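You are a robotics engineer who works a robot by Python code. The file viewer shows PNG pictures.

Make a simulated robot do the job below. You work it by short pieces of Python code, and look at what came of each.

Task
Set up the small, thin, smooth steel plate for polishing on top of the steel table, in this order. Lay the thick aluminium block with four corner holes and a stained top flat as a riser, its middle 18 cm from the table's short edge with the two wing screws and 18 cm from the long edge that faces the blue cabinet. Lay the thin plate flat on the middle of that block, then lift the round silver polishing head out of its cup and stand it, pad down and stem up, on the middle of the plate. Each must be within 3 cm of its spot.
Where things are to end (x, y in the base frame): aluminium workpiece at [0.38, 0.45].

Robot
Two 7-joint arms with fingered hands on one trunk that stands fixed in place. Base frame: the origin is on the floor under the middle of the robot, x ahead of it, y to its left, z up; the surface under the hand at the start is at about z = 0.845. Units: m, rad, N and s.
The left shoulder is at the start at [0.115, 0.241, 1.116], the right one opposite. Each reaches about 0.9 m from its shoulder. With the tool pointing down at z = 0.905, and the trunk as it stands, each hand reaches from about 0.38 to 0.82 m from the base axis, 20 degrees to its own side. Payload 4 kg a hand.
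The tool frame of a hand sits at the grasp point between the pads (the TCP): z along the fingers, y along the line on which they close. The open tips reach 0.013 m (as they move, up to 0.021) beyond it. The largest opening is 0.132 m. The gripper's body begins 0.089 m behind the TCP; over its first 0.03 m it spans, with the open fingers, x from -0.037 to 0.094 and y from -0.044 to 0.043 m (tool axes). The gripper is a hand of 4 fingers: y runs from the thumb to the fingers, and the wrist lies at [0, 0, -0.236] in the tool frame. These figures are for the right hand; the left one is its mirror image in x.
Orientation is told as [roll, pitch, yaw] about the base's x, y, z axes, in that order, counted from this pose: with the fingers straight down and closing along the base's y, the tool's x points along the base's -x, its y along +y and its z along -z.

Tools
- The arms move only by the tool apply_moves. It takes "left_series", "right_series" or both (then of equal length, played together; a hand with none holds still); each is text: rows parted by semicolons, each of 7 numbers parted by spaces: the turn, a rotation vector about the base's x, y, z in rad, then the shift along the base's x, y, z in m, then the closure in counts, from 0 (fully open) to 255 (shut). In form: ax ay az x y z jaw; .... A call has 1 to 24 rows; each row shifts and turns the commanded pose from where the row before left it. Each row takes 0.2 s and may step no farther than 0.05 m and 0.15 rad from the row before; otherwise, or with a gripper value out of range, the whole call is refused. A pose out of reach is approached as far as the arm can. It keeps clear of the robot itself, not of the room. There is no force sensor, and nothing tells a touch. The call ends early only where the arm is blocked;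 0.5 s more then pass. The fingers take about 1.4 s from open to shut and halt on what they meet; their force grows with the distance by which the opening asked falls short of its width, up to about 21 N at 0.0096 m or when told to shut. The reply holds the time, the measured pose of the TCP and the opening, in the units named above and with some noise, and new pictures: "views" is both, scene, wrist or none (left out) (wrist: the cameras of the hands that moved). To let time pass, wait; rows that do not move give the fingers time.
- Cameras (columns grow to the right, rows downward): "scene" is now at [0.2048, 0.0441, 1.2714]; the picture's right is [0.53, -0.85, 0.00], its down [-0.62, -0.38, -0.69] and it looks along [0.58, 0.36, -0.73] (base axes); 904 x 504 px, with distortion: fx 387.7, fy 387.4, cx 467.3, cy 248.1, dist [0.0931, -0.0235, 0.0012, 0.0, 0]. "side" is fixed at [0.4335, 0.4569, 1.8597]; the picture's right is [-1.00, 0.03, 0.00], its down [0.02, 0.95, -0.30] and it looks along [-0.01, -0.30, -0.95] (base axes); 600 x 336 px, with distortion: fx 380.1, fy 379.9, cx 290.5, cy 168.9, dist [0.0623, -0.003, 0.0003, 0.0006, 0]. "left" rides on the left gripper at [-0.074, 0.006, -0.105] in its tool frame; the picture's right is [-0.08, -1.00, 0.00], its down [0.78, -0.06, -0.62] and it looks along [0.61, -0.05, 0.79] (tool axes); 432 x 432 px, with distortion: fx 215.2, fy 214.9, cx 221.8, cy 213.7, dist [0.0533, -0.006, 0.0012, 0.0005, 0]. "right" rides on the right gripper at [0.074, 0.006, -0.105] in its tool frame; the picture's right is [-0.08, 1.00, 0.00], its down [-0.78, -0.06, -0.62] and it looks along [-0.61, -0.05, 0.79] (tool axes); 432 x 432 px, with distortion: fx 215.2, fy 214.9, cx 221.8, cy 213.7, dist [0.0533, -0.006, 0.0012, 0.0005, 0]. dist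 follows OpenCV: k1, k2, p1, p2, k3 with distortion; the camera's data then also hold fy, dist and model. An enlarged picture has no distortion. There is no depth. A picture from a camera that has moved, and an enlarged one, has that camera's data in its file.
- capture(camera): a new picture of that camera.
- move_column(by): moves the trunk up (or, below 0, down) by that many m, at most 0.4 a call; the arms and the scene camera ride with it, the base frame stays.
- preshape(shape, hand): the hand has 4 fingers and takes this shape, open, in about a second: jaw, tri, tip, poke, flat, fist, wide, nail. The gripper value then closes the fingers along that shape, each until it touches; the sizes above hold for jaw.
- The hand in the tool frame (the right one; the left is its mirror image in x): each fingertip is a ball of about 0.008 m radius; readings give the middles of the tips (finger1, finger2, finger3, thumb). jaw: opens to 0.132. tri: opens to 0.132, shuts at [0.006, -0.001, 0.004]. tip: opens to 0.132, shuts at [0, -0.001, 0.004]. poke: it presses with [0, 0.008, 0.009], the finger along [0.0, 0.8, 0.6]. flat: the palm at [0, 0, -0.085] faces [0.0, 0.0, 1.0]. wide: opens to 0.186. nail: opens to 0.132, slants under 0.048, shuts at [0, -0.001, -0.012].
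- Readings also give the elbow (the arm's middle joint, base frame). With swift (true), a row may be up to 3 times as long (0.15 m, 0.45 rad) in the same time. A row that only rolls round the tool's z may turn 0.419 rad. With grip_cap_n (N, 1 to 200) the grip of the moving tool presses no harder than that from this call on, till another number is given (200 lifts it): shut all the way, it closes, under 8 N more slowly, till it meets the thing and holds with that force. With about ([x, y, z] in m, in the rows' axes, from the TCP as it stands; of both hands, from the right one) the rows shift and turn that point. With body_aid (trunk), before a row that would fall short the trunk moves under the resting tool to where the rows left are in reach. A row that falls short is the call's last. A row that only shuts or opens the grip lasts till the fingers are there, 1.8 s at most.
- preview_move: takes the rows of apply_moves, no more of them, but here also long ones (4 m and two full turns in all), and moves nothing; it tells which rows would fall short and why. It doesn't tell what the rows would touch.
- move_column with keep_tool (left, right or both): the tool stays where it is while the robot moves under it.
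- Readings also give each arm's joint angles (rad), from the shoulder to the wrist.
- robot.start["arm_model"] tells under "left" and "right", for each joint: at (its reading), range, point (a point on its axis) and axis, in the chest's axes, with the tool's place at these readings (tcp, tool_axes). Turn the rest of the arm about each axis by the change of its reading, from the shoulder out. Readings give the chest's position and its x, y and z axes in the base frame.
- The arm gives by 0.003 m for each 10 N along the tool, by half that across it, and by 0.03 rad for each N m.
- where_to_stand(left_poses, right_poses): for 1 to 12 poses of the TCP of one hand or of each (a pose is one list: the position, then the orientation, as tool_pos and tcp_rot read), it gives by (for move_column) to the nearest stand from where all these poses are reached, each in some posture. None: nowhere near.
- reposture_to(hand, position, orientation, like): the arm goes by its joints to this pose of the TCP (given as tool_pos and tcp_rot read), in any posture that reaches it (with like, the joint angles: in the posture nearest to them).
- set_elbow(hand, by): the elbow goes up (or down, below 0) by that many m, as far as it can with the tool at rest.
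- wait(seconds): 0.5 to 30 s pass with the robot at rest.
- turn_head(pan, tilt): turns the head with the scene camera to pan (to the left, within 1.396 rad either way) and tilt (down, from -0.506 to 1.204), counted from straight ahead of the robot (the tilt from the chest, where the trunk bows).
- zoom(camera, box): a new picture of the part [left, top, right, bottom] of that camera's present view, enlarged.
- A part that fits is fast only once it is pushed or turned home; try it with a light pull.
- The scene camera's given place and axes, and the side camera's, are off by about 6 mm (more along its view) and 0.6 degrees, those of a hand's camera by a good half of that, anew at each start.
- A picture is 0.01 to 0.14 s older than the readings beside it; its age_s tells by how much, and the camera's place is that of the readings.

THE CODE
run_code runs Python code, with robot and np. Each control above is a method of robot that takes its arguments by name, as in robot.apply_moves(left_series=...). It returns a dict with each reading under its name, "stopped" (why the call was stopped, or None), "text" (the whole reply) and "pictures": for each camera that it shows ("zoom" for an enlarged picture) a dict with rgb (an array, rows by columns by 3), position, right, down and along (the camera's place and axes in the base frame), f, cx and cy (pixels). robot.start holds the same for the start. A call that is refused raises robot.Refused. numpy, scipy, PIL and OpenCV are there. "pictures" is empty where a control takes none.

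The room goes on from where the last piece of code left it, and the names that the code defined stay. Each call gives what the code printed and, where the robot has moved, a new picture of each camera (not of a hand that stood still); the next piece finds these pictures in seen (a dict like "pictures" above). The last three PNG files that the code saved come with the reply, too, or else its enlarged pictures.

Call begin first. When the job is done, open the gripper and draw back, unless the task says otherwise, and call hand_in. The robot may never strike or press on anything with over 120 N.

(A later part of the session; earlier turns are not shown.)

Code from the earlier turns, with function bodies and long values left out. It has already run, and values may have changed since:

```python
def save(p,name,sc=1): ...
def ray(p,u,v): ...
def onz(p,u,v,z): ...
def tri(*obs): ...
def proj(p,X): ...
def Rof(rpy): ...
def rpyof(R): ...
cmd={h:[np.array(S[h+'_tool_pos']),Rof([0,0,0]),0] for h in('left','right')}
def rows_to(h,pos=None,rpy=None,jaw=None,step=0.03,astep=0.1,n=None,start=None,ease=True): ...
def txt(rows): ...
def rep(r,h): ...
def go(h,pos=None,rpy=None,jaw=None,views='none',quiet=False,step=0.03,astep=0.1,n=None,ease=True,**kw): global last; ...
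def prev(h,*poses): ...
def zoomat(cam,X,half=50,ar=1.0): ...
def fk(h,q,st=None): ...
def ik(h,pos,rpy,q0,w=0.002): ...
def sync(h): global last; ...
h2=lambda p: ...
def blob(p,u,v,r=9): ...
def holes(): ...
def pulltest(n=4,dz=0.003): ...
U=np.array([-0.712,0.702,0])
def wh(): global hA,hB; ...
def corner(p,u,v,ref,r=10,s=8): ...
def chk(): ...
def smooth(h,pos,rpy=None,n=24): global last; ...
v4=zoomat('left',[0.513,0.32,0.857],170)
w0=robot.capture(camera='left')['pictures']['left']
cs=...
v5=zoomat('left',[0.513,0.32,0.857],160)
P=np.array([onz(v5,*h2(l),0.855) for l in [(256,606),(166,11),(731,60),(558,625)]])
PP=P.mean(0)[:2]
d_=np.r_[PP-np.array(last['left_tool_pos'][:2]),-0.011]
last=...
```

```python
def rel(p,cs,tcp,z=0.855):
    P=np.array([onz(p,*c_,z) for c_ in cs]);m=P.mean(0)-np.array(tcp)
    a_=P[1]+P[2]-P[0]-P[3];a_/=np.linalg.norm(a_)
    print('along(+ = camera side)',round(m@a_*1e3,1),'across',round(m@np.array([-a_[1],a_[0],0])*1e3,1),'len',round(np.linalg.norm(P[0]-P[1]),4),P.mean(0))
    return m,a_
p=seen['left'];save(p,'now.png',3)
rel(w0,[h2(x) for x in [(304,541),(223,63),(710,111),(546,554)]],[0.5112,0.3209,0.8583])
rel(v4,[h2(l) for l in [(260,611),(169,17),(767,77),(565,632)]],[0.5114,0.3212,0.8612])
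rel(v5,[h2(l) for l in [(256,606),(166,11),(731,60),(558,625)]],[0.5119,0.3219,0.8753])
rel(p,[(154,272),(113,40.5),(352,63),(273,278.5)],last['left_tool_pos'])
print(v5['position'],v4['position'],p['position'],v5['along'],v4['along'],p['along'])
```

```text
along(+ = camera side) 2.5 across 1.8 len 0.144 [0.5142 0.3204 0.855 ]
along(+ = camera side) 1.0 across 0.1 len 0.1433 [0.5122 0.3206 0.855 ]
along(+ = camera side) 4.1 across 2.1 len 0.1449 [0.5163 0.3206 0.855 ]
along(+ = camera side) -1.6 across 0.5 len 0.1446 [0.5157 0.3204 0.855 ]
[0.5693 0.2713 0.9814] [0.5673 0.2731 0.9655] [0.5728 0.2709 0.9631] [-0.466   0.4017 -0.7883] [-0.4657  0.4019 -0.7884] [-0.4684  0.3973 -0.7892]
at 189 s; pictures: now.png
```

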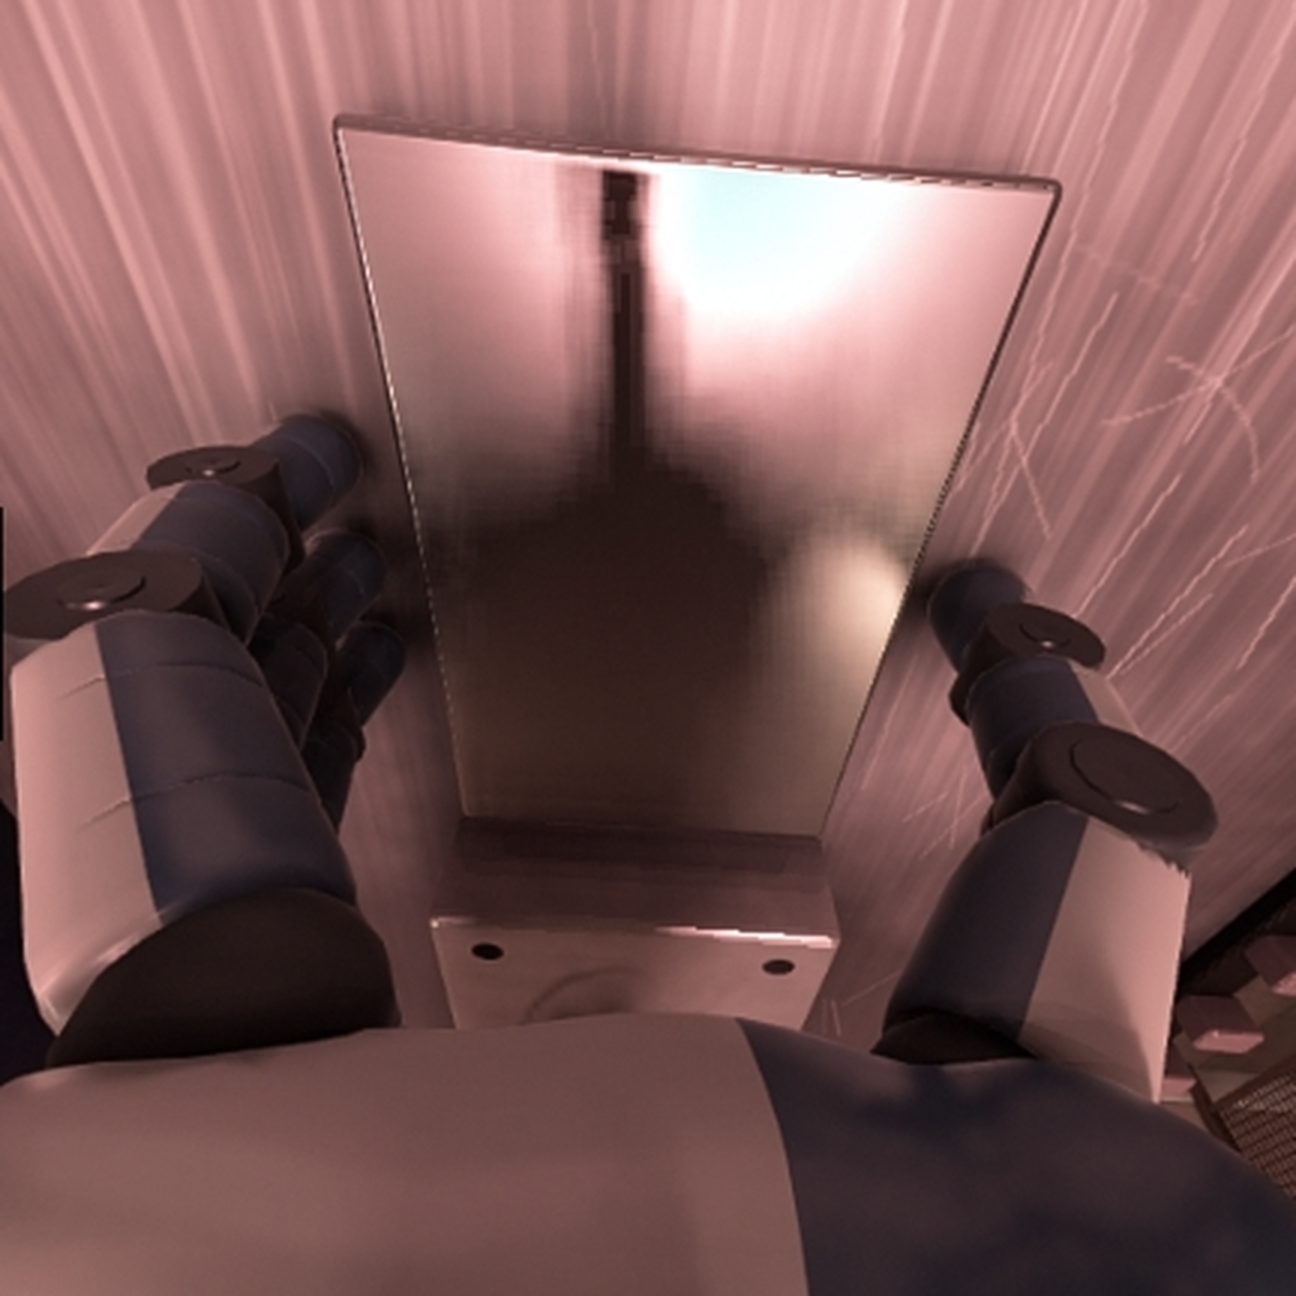

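```python
go('left',cmd['left'][0]+0.003*U+[0,0,0.001],n=1);last=robot.wait(seconds=0.5);rep(last,'left')
go('left',jaw=255,n=1);last=robot.wait(seconds=1.5);rep(last,'left');print(last['left_fingertips'])
w0=robot.capture(camera='left')['pictures']['left'];save(w0,'w0.png',2)
CN=[(114,34),(356,57)]
for k in range(5):
    go('left',cmd['left'][0]+[0,0,0.002],n=1,quiet=True);last=robot.wait(seconds=0.5);rep(last,'left')
    cs=chk()
    if last['left_finger_gap']<0.089 or cs[0][0]-cs[1][0]>4: break
z=zoomat('scene',[0.51,0.32,0.865],45,1.6);save(z,'z.png')
```

```text
left t 189.4 pos [0.5144, 0.32, 0.858] rot [0.019, -0.002, -0.763] gap 0.1129 cmd [0.5153 0.3208 0.8568] stopped None
left t 189.9 pos [0.5142, 0.3202, 0.8581] rot [0.019, 0.0, -0.763] gap 0.1129 cmd [0.5153 0.3208 0.8568] stopped None
left t 191.8 pos [0.5157, 0.3217, 0.8593] rot [0.017, 0.001, -0.763] gap 0.092 cmd [0.5153 0.3208 0.8568] stopped None
left t 193.3 pos [0.5157, 0.3217, 0.8593] rot [0.019, -0.003, -0.763] gap 0.0914 cmd [0.5153 0.3208 0.8568] stopped None
[[-0.0229, 0.0534, 0.0045], [0.0, 0.0535, 0.0052], [0.0231, 0.0539, 0.0044], [-0.0001, -0.057, 0.0039]]
left t 194.2 pos [0.5157, 0.3218, 0.8595] rot [0.019, -0.001, -0.763] gap 0.0914 cmd [0.5153 0.3208 0.8588] stopped None
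    [(0.0, -0.25, 0.99), (0.0, -0.25, 0.99)]
left t 195.1 pos [0.5153, 0.3217, 0.8598] rot [0.017, 0.0, -0.763] gap 0.0914 cmd [0.5153 0.3208 0.8608] stopped None
    [(0.5, 0.0, 0.96), (-0.25, -0.25, 0.98)]
left t 195.9 pos [0.5143, 0.3225, 0.8599] rot [0.017, 0.0, -0.763] gap 0.0908 cmd [0.5153 0.3208 0.8628] stopped None
    [(1.5, 0.0, 0.96), (0.0, -0.25, 0.98)]
left t 197.0 pos [0.5152, 0.3213, 0.8611] rot [0.022, 0.0, -0.762] gap 0.0908 cmd [0.5153 0.3208 0.8648] stopped None
    [(1.75, 0.25, 0.97), (-0.5, 0.0, 0.95)]
left t 198.0 pos [0.5162, 0.3217, 0.8643] rot [0.022, 0.0, -0.762] gap 0.0908 cmd [0.5153 0.3208 0.8668] stopped None
    [(1.75, 0.25, 0.86), (-0.5, 0.0, 0.96)]
at 198 s; pictures: scene, left, side, w0.png, z.png
```

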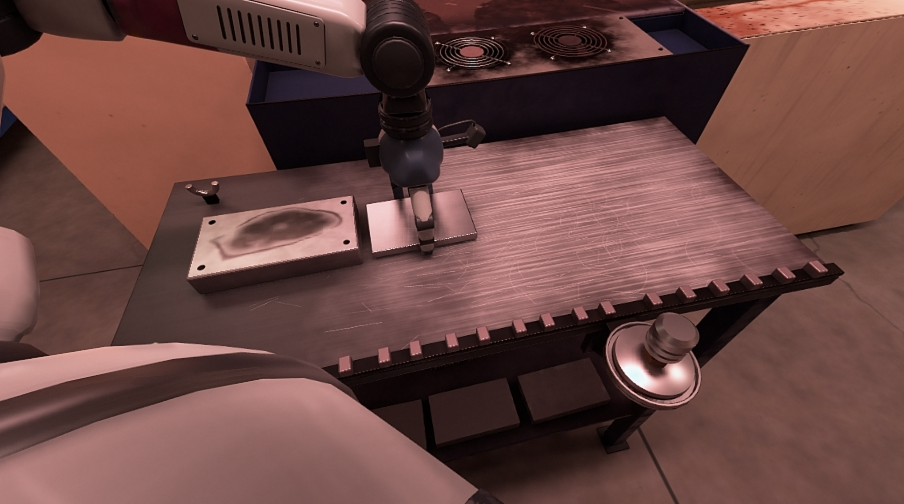

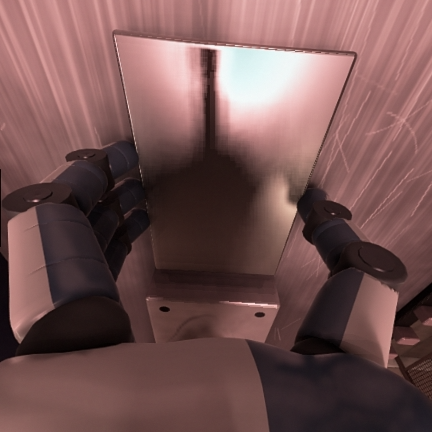

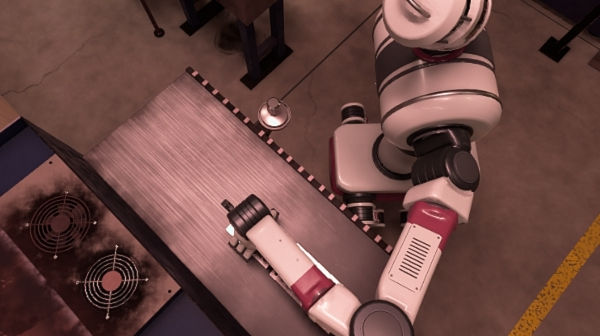

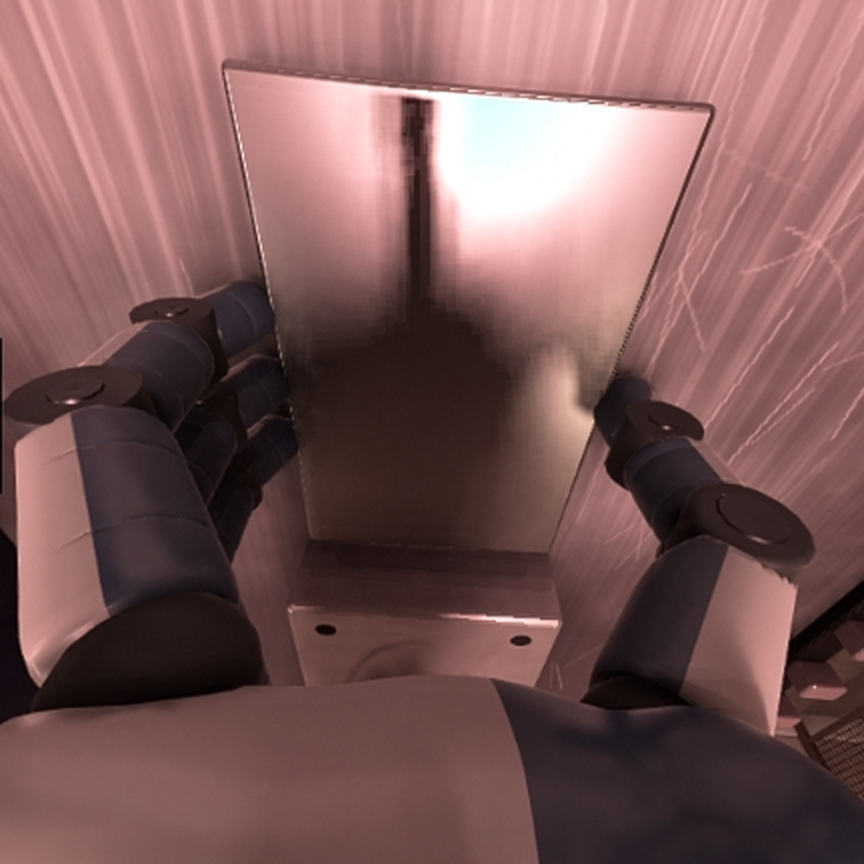

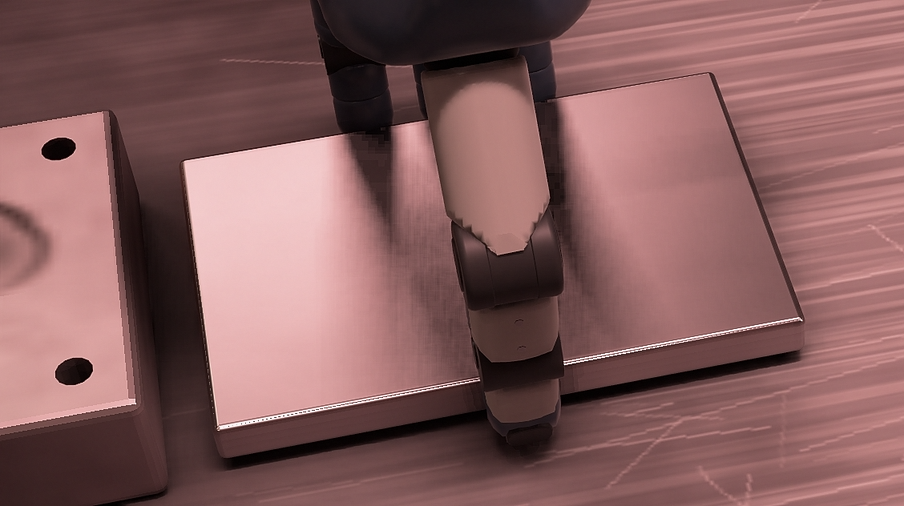

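```python
smooth('left',[0.5153,0.3208,0.903],n=20);cs=chk()
z=zoomat('scene',[0.47,0.36,0.885],60,1.7)
print(last['left_joint angles'])
prev('left',([0.3802,0.451,0.903],[0.014,-0.006,-0.765]))
```

```text
left t 203.0 pos [0.5145, 0.3205, 0.9054] rot [0.022, 0.0, -0.762] gap 0.0908 cmd [0.5153 0.3208 0.903 ] stopped None
    [(1.75, 0.25, 0.89), (-0.5, 0.0, 0.97)]
[2.356, 1.084, 1.009, 2.023, -1.415, -1.391, 1.667]
every row is in reach
left fingertips at the last pose, as now bent (base frame): [[0.433, 0.475, 0.901], [0.417, 0.491, 0.901], [0.4, 0.507, 0.901], [0.34, 0.41, 0.9]]
at 203 s; pictures: scene, left, side, 321_zoom.png
```

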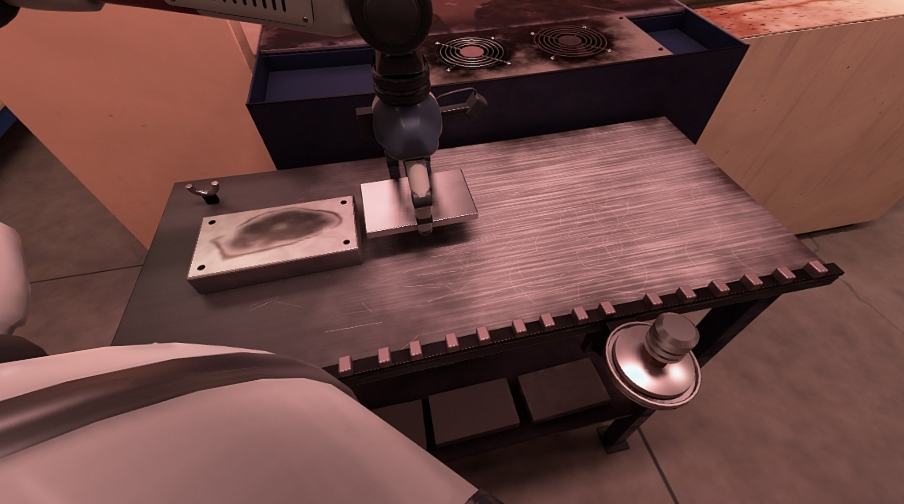

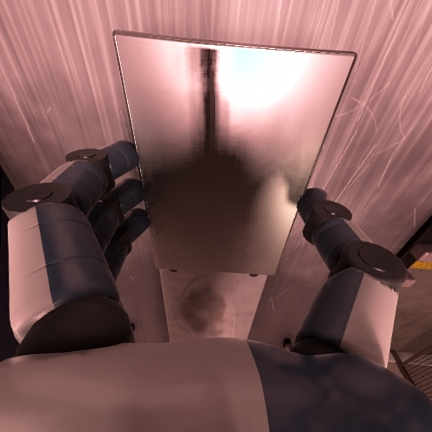

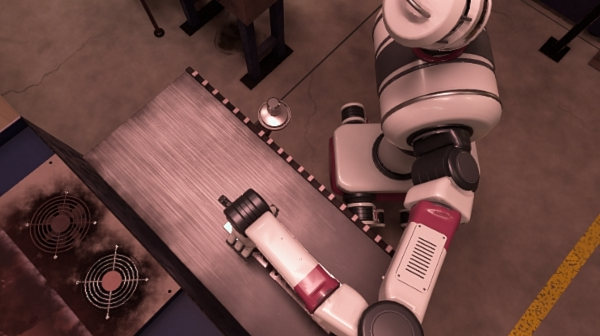

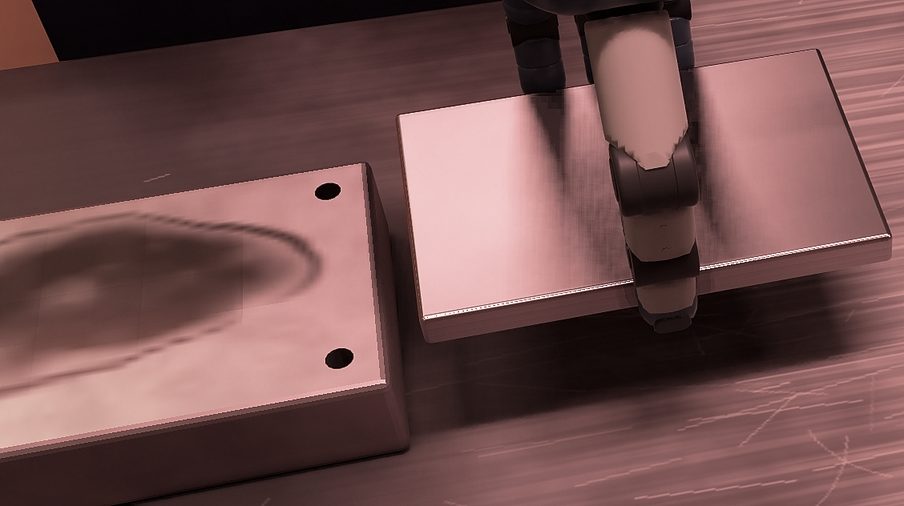

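```python
smooth('left',[0.435,0.398,0.903],n=24);cs=chk()
if last['left_finger_gap']>0.088:
    smooth('left',[0.3812,0.451,0.902],n=24);cs=chk()
print(last['left_joint angles'])
z=zoomat('scene',[0.38,0.45,0.885],65,1.7)
```

```text
left t 208.0 pos [0.4344, 0.3988, 0.9054] rot [0.022, 0.0, -0.762] gap 0.0908 cmd [0.435 0.398 0.903] stopped None
    [(1.75, -0.25, 0.7), (-0.75, -0.25, 0.97)]
left t 213.0 pos [0.3799, 0.4502, 0.9055] rot [0.022, 0.0, -0.762] gap 0.0907 cmd [0.3812 0.451  0.902 ] stopped None
    [(1.75, 0.0, 0.5), (-0.5, -0.5, 0.71)]
[2.552, 1.761, 0.998, 2.271, -1.593, -1.761, 1.353]
at 213 s; pictures: scene, left, side, 329_zoom.png
```

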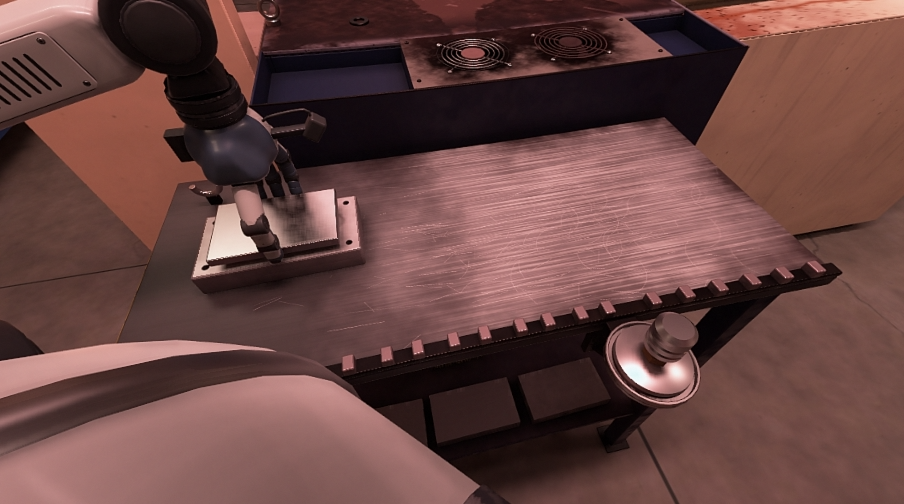

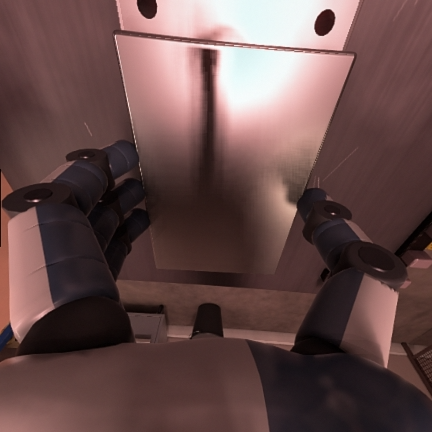

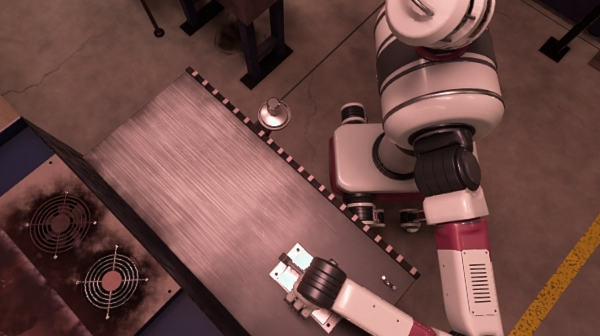

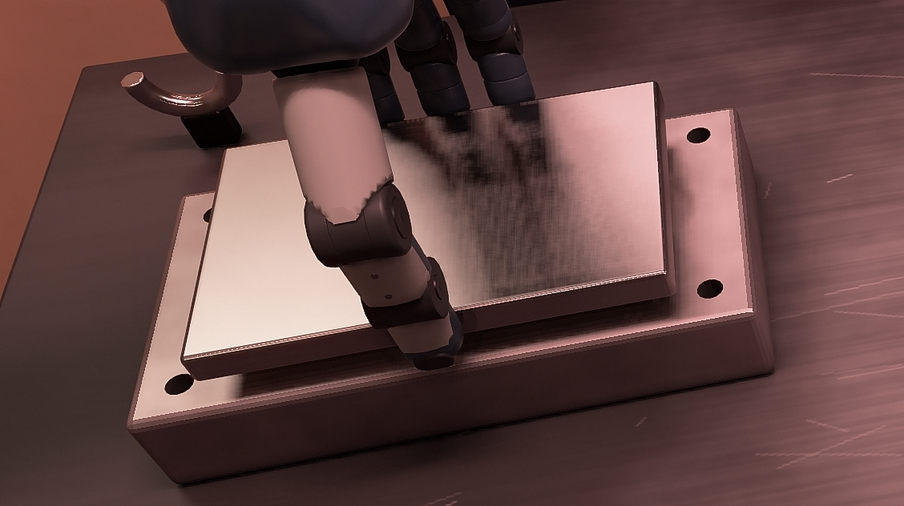

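```python
smooth('left',[0.3815,0.4515,0.891],n=10);cs=chk()
smooth('left',[0.3815,0.4515,0.888],n=3);cs=chk()
z=zoomat('scene',[0.38,0.45,0.885],65,1.7)
```

```text
left t 215.2 pos [0.3817, 0.4516, 0.8944] rot [0.017, 0.001, -0.763] gap 0.0907 cmd [0.3815 0.4515 0.891 ] stopped None
    [(1.75, 0.0, 0.54), (-0.25, 0.0, 0.56)]
left t 215.8 pos [0.3815, 0.4515, 0.8941] rot [0.017, -0.001, -0.763] gap 0.0907 cmd [0.3815 0.4515 0.888 ] stopped None
    [(1.25, 0.0, 0.53), (0.0, -0.25, 0.56)]
at 216 s; pictures: scene, left, side, 336_zoom.png
```

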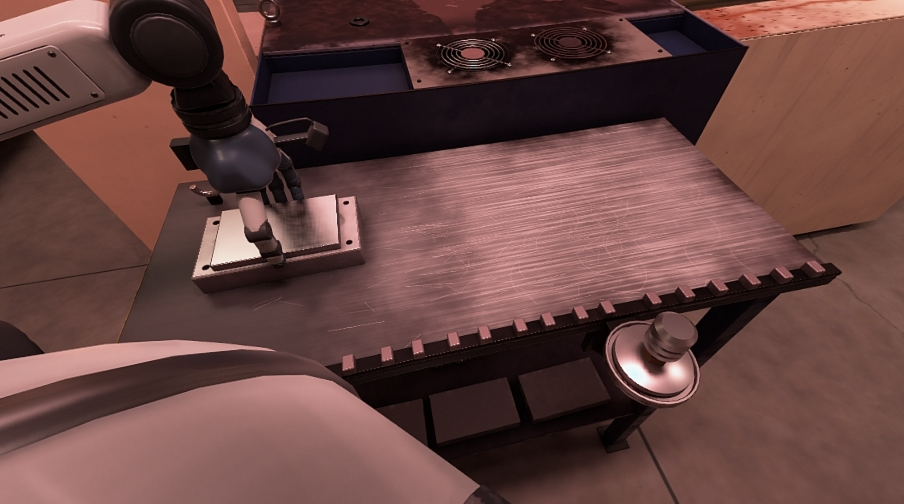

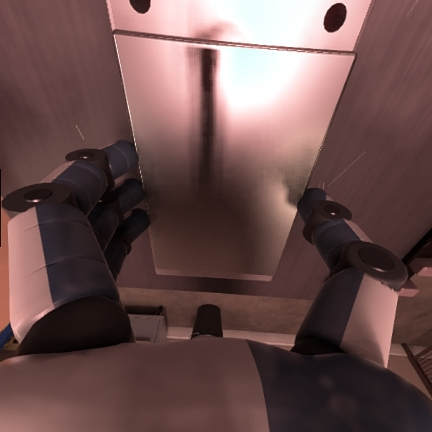

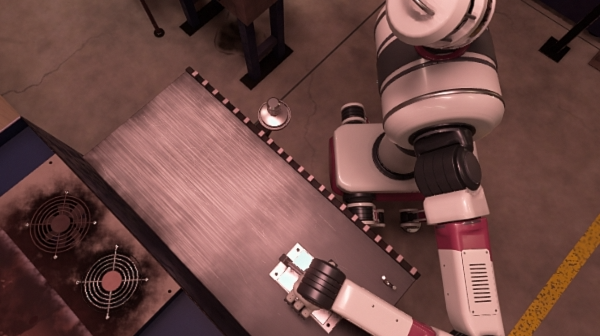

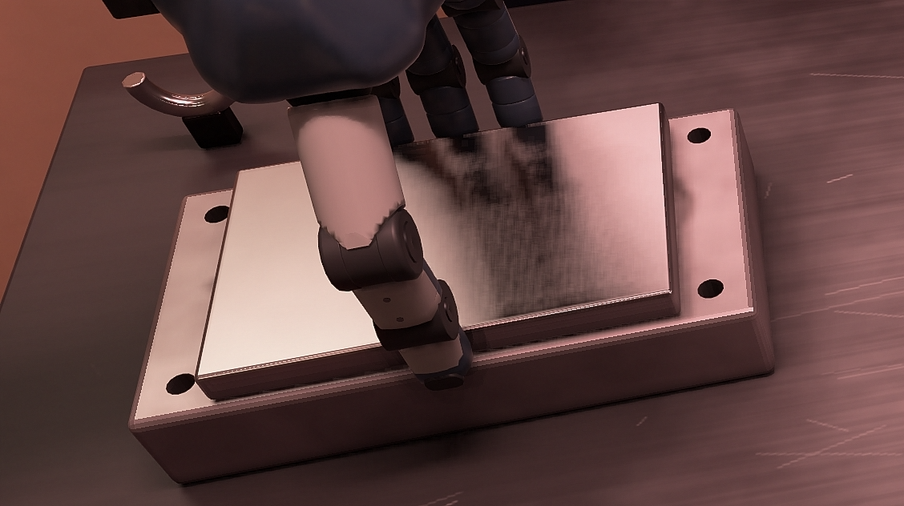

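```python
go('left',jaw=20,n=1)
go('left',cmd['left'][0]+[0,0,0.10],step=0.015)
sync('left')
go('left',[0.42,0.41,1.02],[0,0,-0.775],jaw=0)
lb4=zoomat('left',[0.38,0.45,0.89],100);save(lb4,'lb4.png',2)
HP=np.array([0.467,-0.0245])
for yaw in (-0.775,-1.57):
    prev('left',([0.50,0.2,1.03],[0,0,yaw]),([*HP,1.03],[0,0,yaw]),([*HP,0.915],[0,0,yaw]),([*HP,1.03],[0,0,yaw]),([0.48,0.2,1.03],[0,0,yaw]),([0.38,0.451,1.03],[0,0,yaw]),([0.38,0.451,0.96],[0,0,yaw]))
r=robot.turn_head(pan=0.0,tilt=0.9)
hz=zoomat('scene',[*HP,0.89],70,1.5);save(hz,'hz.png')
```

```text
left t 217.7 pos [0.3798, 0.4518, 0.8905] rot [0.022, 0.0, -0.763] gap 0.1222 cmd [0.3815 0.4515 0.888 ] stopped None
left t 219.9 pos [0.3799, 0.4522, 0.9902] rot [0.022, 0.0, -0.763] gap 0.1222 cmd [0.3815 0.4515 0.988 ] stopped None
left t 221.9 pos [0.4207, 0.4099, 1.0203] rot [0.0, -0.003, -0.771] gap 0.1319 cmd [0.42 0.41 1.02] stopped None
every row is in reach
left fingertips at the last pose, as now bent (base frame): [[0.449, 0.488, 0.955], [0.432, 0.504, 0.955], [0.416, 0.52, 0.955], [0.327, 0.396, 0.956]]
every row is in reach
left fingertips at the last pose, as now bent (base frame): [[0.455, 0.428, 0.955], [0.454, 0.451, 0.955], [0.454, 0.474, 0.955], [0.304, 0.451, 0.956]]
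at 223 s; pictures: scene, left, side, lb4.png, hz.png
```

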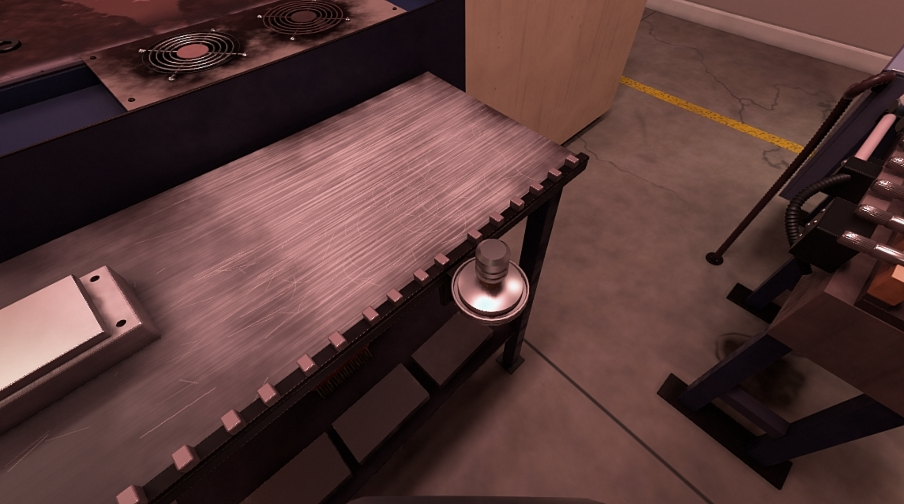

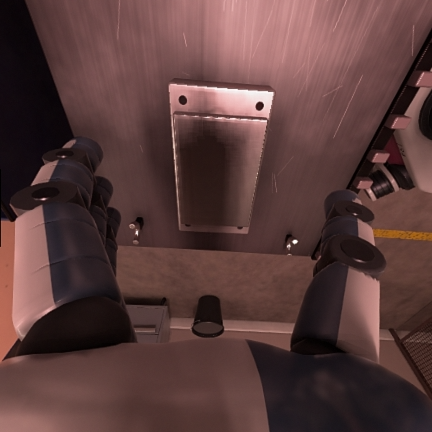

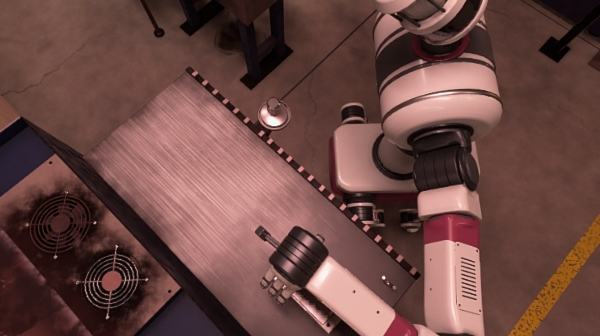

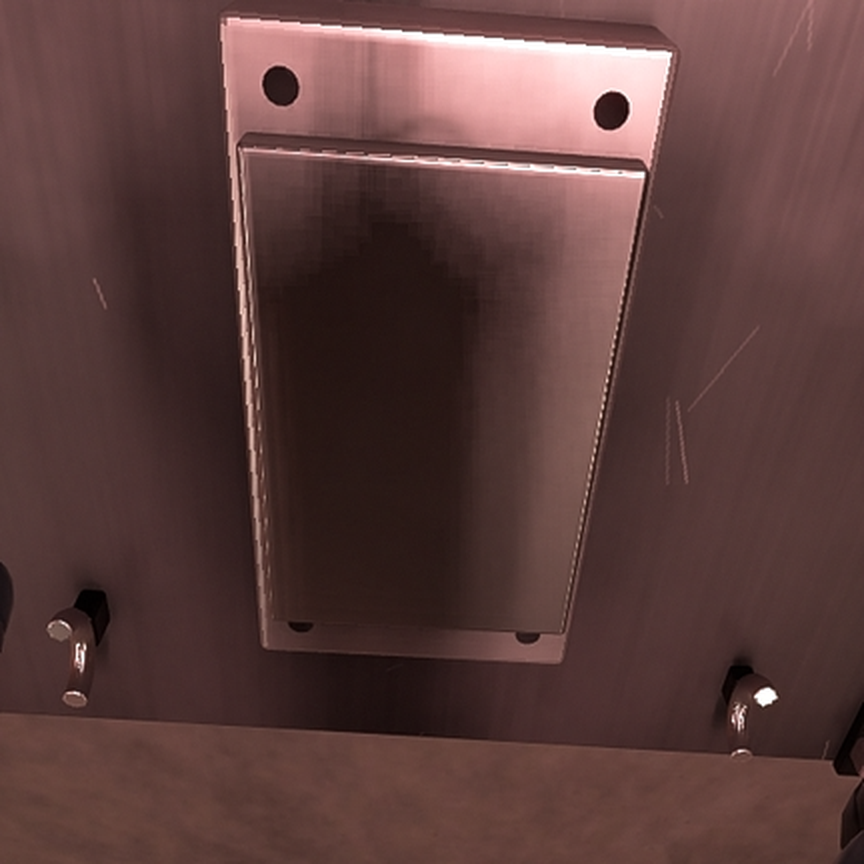

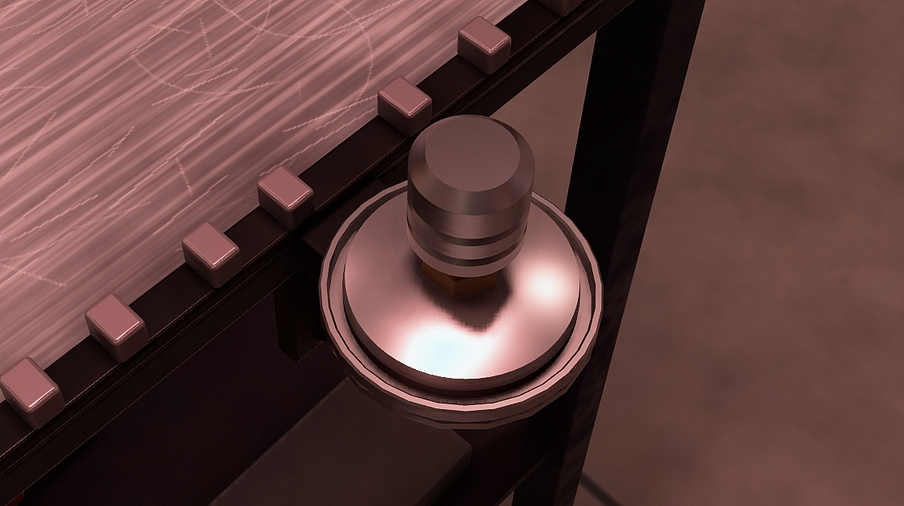

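```python
print('plate',np.mean([onz(lb4,*h2(x),0.891) for x in [(275,620),(241,150),(646,175),(564,632)]],0),'block',np.mean([onz(lb4,*h2(x),0.88) for x in [(280,86),(611,110),(528,635),(300,624)]],0))
Y=[0,0,-0.775]
go('left',[0.50,0.2,1.03],Y)
go('left',[*HP,1.03],Y)
robot.wait(seconds=0.5)
k1=zoomat('left',[*HP,0.90],70);save(k1,'k1.png',2)
go('left',[0.555,-0.11,1.03],Y)
go('left',[0.555,-0.11,0.93],Y)
robot.wait(seconds=0.5)
k2=zoomat('left',[*HP,0.89],70);save(k2,'k2.png',2)
```

```text
plate [0.3806 0.451  0.891 ] block [0.3814 0.4517 0.88  ]
left t 225.8 pos [0.5011, 0.2003, 1.0305] rot [-0.002, -0.003, -0.771] gap 0.1319 cmd [0.5  0.2  1.03] stopped None
left t 229.0 pos [0.4686, -0.0242, 1.03] rot [-0.002, -0.003, -0.771] gap 0.1319 cmd [ 0.467  -0.0245  1.03  ] stopped None
left t 231.4 pos [0.5554, -0.1103, 1.0291] rot [-0.002, -0.003, -0.771] gap 0.1319 cmd [ 0.555 -0.11   1.03 ] stopped None
left t 233.7 pos [0.5556, -0.1099, 0.9309] rot [-0.002, -0.004, -0.771] gap 0.1319 cmd [ 0.555 -0.11   0.93 ] stopped None
at 234 s; pictures: scene, left, side, k1.png, k2.png
```

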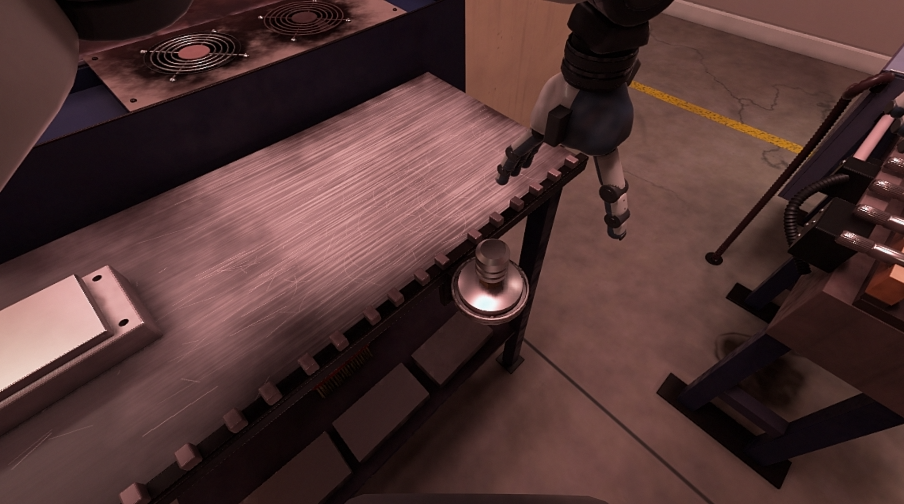

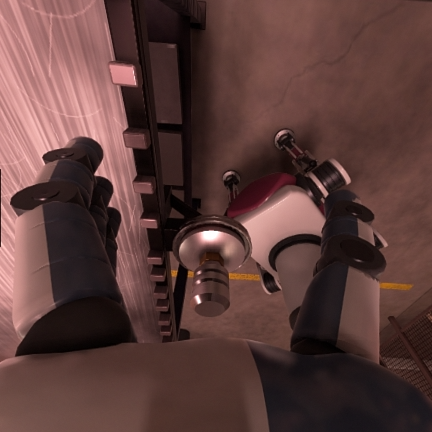

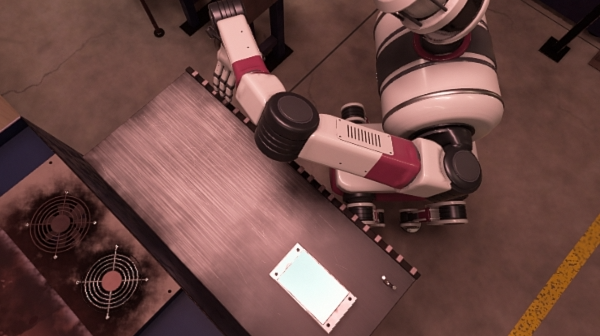

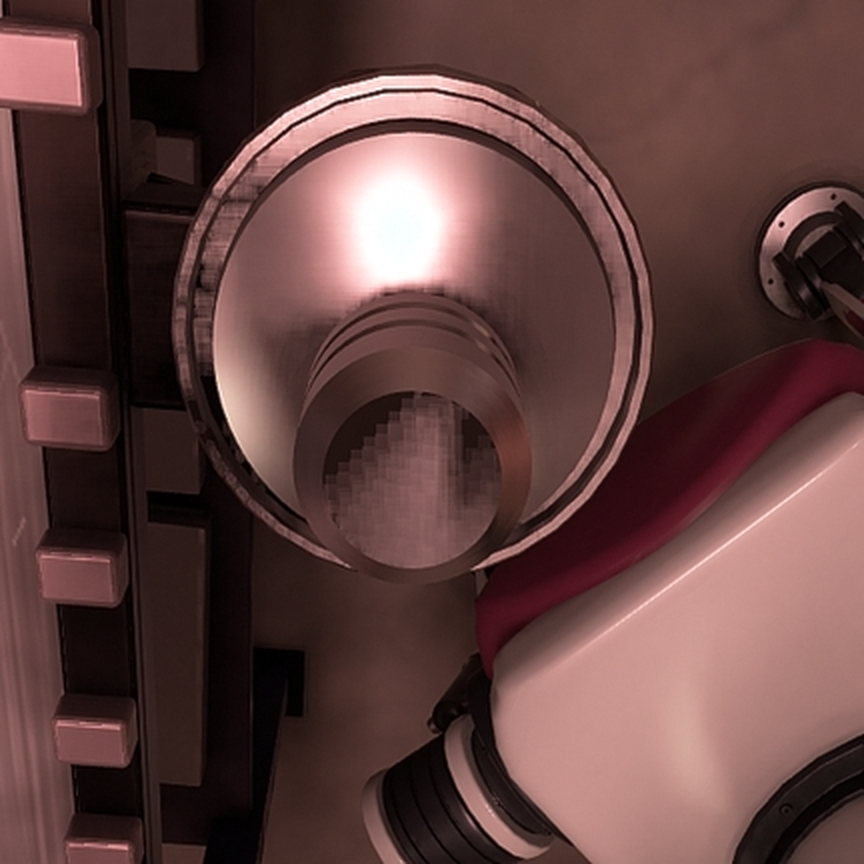

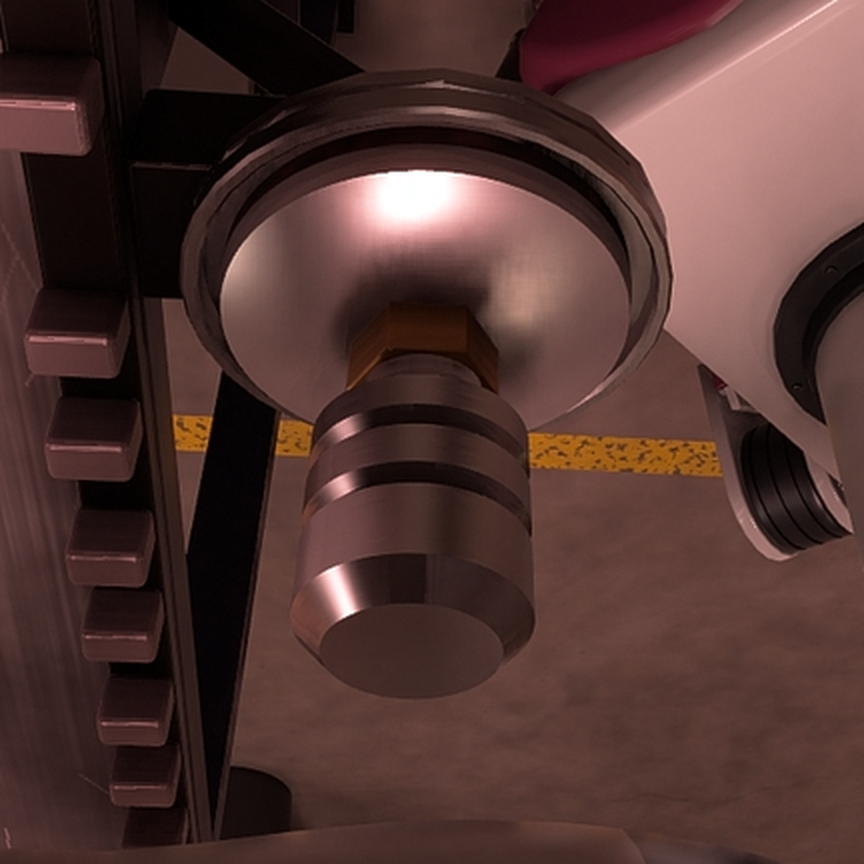

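```python
T,e_=tri((k1,*h2((412,480))),(k2,*h2((412,650))));print(T,e_)
def rad(p,ul,ur,v,X):
    o,d1=ray(p,*h2((ul,v)));_,d2=ray(p,*h2((ur,v)));return np.linalg.norm(X-o)*np.arccos(d1@d2)/2
print('knob r',rad(k2,291,536,612,T-[0,0,0.006]),'disc r',rad(k2,221,629,300,np.r_[T[:2],0.865]),'cup r',rad(k2,181,673,270,np.r_[T[:2],0.857]),'neck',rad(k2,366,478,385,np.r_[T[:2],0.89]))
def hz_(p,u,v,r):
    o,d=ray(p,*h2((u,v)));dh=np.linalg.norm(d[:2]);s=(np.linalg.norm(T[:2]-o[:2])-r)/dh;return (o+s*d)[2]
for nm,u,v,r in [('chamfer',412,553,0.0175),('groove1',416,473,0.0175),('groove2',420,413,0.0175),('knob bottom',422,375,0.0175),('nut top',425,352,0.012),('nut bottom',425,302,0.012),('disc top',430,170,0.039),('disc side',430,145,0.039),('cup rim',435,110,0.047),('cup bottom',440,70,0.047)]:
    print(nm,round(hz_(k2,u,v,r),4))
```

```text
[ 0.4695 -0.0228  0.9287] [0.0005, 0.0005]
knob r 0.019078020432514584 disc r 0.038657131353086044 cup r 0.047585226885475174 neck 0.009912658639594542
chamfer 0.9233
groove1 0.9094
groove2 0.898
knob bottom 0.8902
nut top 0.8807
nut bottom 0.869
disc top 0.863
disc side 0.8564
cup rim 0.8563
cup bottom 0.8449
at 234 s; pictures: none, as the robot has not moved
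```

```python
HP=np.array([0.4692,-0.0232])
go('left',[0.555,-0.11,0.99],Y,jaw=90)
go('left',[*HP,0.99],Y)
sync('left')
go('left',[*HP,0.911],Y,step=0.012)
z=zoomat('scene',[*HP,0.91],75,1.5)
```

```text
left t 235.1 pos [0.5553, -0.1101, 0.9911] rot [-0.002, -0.004, -0.771] gap 0.0989 cmd [ 0.555 -0.11   0.99 ] stopped None
left t 237.6 pos [0.4694, -0.0228, 0.9895] rot [-0.002, -0.004, -0.771] gap 0.0847 cmd [ 0.4692 -0.0232  0.99  ] stopped None
left t 240.4 pos [0.4709, -0.0248, 0.9114] rot [-0.002, 0.0, -0.781] gap 0.0847 cmd [ 0.4692 -0.0232  0.911 ] stopped None
at 240 s; pictures: scene, left, side, 366_zoom.png
```

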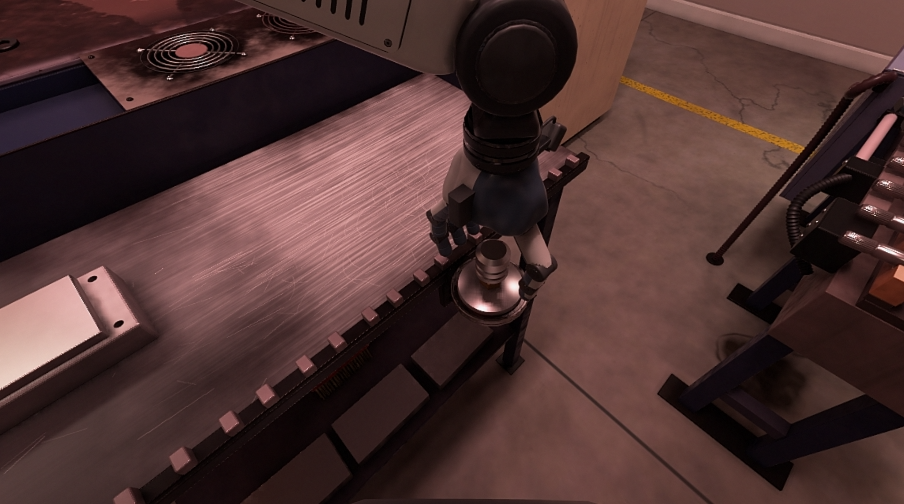

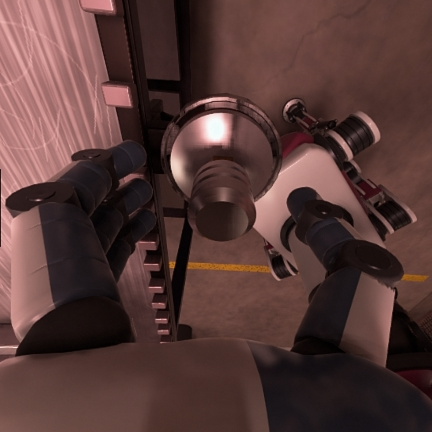

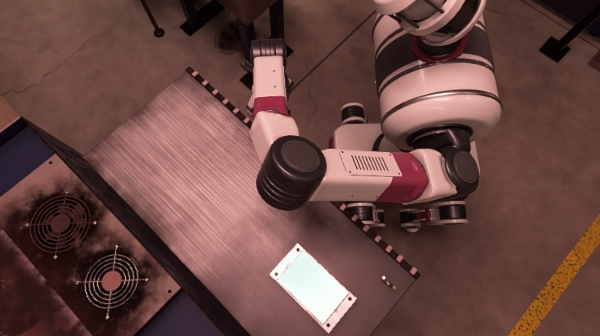

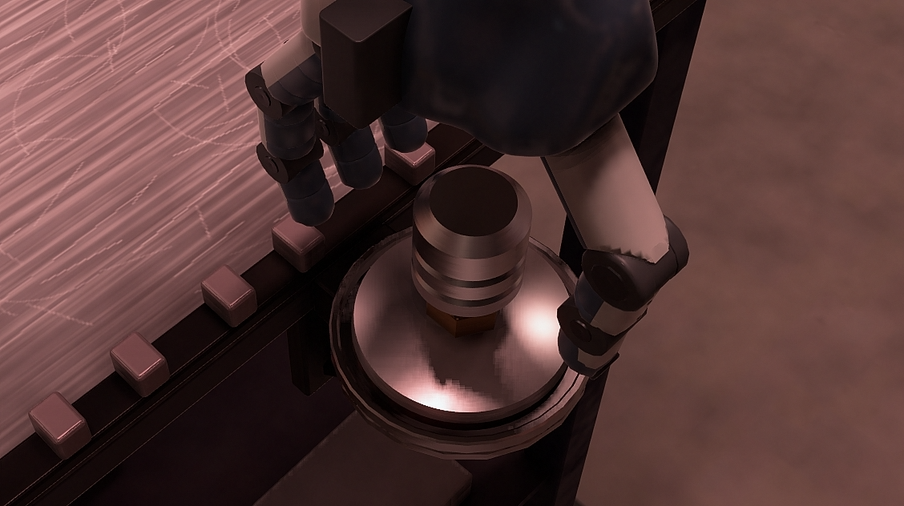

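```python
p=seen['left'];X=onz(p,222,221.5,0.9287);d_=X-np.array(last['left_tool_pos']);d_[2]=0;print(X,d_)
go('left',cmd['left'][0]+np.clip(d_,-0.003,0.003),n=1)
go('left',jaw=255,n=1);last=robot.wait(seconds=1.5);rep(last,'left');print(last['left_fingertips'])
zg=last['left_tool_pos'][2]
g0=robot.capture(camera='left')['pictures']['left'];save(g0,'g0.png',2)
smooth('left',cmd['left'][0]+[0,0,0.015],n=10);print(last['left_fingertips'])
z=zoomat('scene',[*HP,0.90],75,1.5);save(z,'z.png')
```

```text
[ 0.4718 -0.0233  0.9287] [0.0009 0.0015 0.    ]
left t 241.0 pos [0.4703, -0.0222, 0.9101] rot [-0.002, 0.0, -0.779] gap 0.0847 cmd [ 0.4701 -0.0217  0.911 ] stopped None
left t 244.1 pos [0.4702, -0.0222, 0.91] rot [-0.002, 0.0, -0.779] gap 0.0257 cmd [ 0.4701 -0.0217  0.911 ] stopped None
left t 245.6 pos [0.4702, -0.0222, 0.9097] rot [-0.001, 0.0, -0.779] gap 0.0195 cmd [ 0.4701 -0.0217  0.911 ] stopped None
[[-0.0227, 0.0014, 0.0023], [0.0003, 0.023, 0.0041], [0.0231, 0.0013, 0.0029], [0.0004, -0.0239, 0.0031]]
left t 248.4 pos [0.4688, -0.0222, 0.9272] rot [-0.002, 0.0, -0.779] gap 0.0187 cmd [ 0.4701 -0.0217  0.926 ] stopped None
[[-0.0228, 0.0019, 0.0037], [-0.0006, 0.0229, 0.0064], [0.0235, 0.002, 0.0039], [-0.0002, -0.0227, 0.0018]]
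at 248 s; pictures: scene, left, side, g0.png, z.png
```

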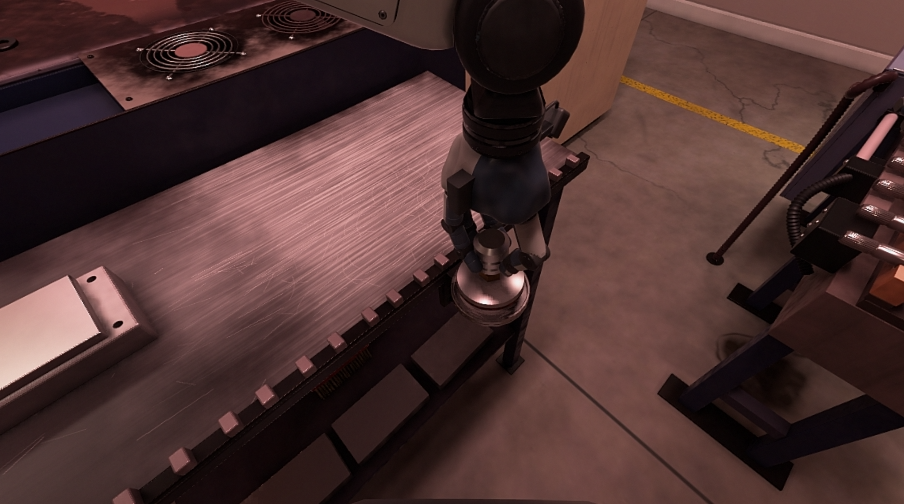

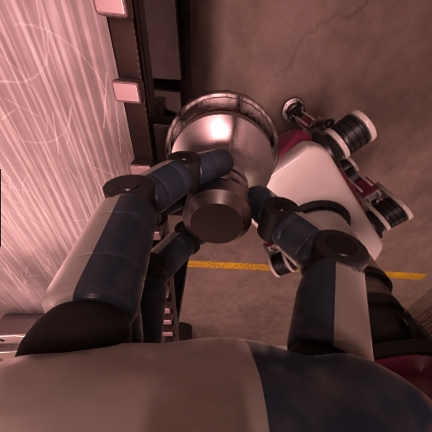

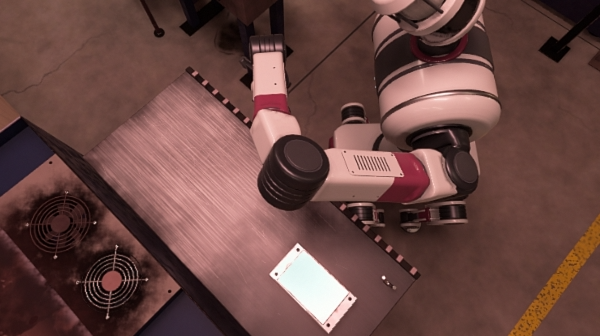

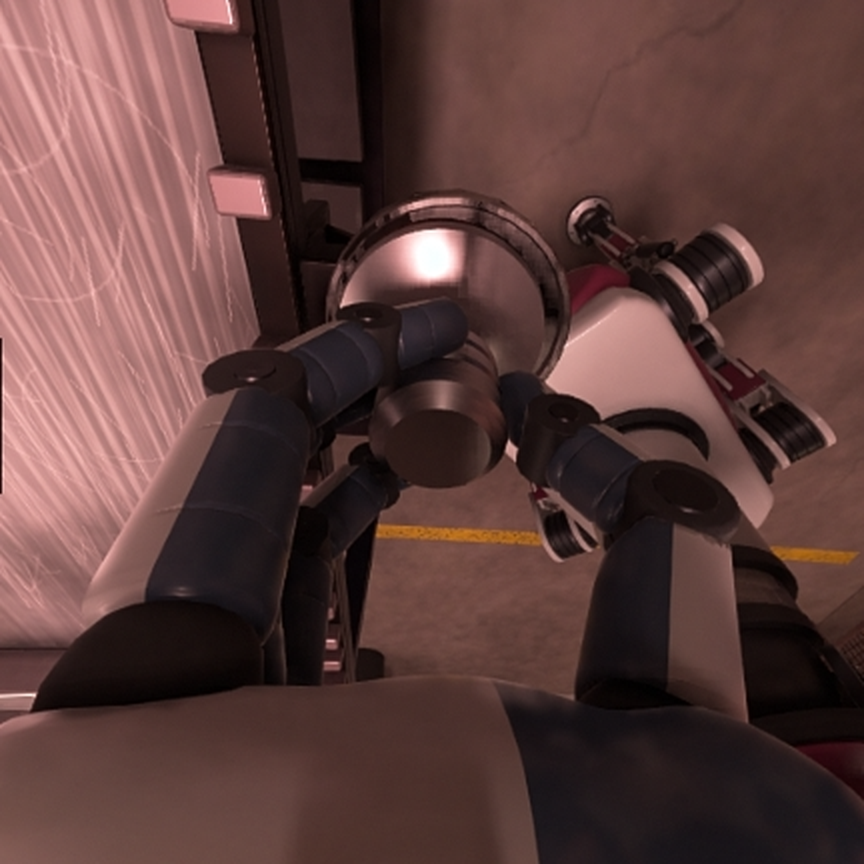

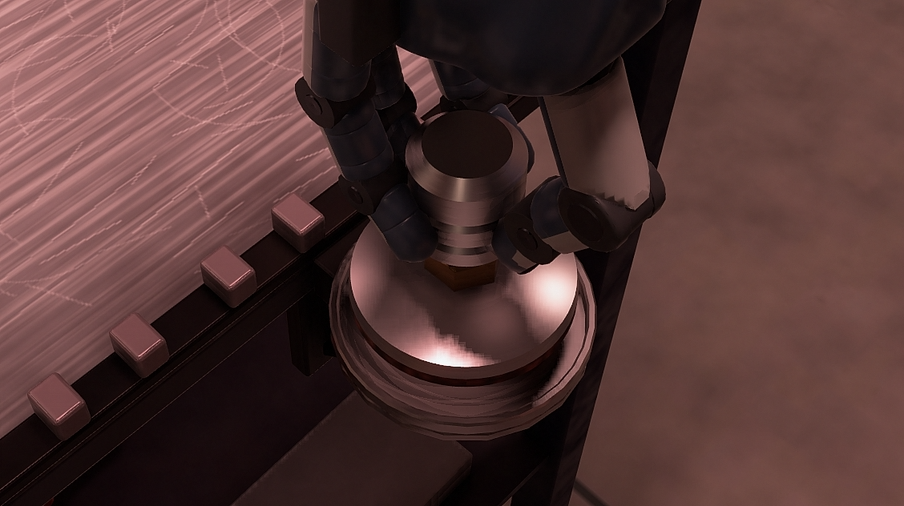

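```python
smooth('left',[0.470,-0.022,0.985],n=12)
smooth('left',[0.53,0.15,0.985],n=20)
r=robot.turn_head(pan=0.55,tilt=0.8)
zc=zoomat('scene',[0.53,0.15,0.96],75,1.5);save(zc,'zc.png')
print(last['left_fingertips'])
```

```text
left t 251.3 pos [0.469, -0.0226, 0.9846] rot [-0.002, 0.0, -0.779] gap 0.0188 cmd [ 0.47  -0.022  0.985] stopped None
left t 255.8 pos [0.5294, 0.1513, 0.9847] rot [-0.002, 0.0, -0.779] gap 0.0183 cmd [0.53  0.15  0.985] stopped None
[[-0.0228, 0.0019, 0.0037], [-0.0007, 0.0227, 0.005], [0.0235, 0.002, 0.0039], [-0.0002, -0.0227, 0.0018]]
at 257 s; pictures: scene, left, side, zc.png
```

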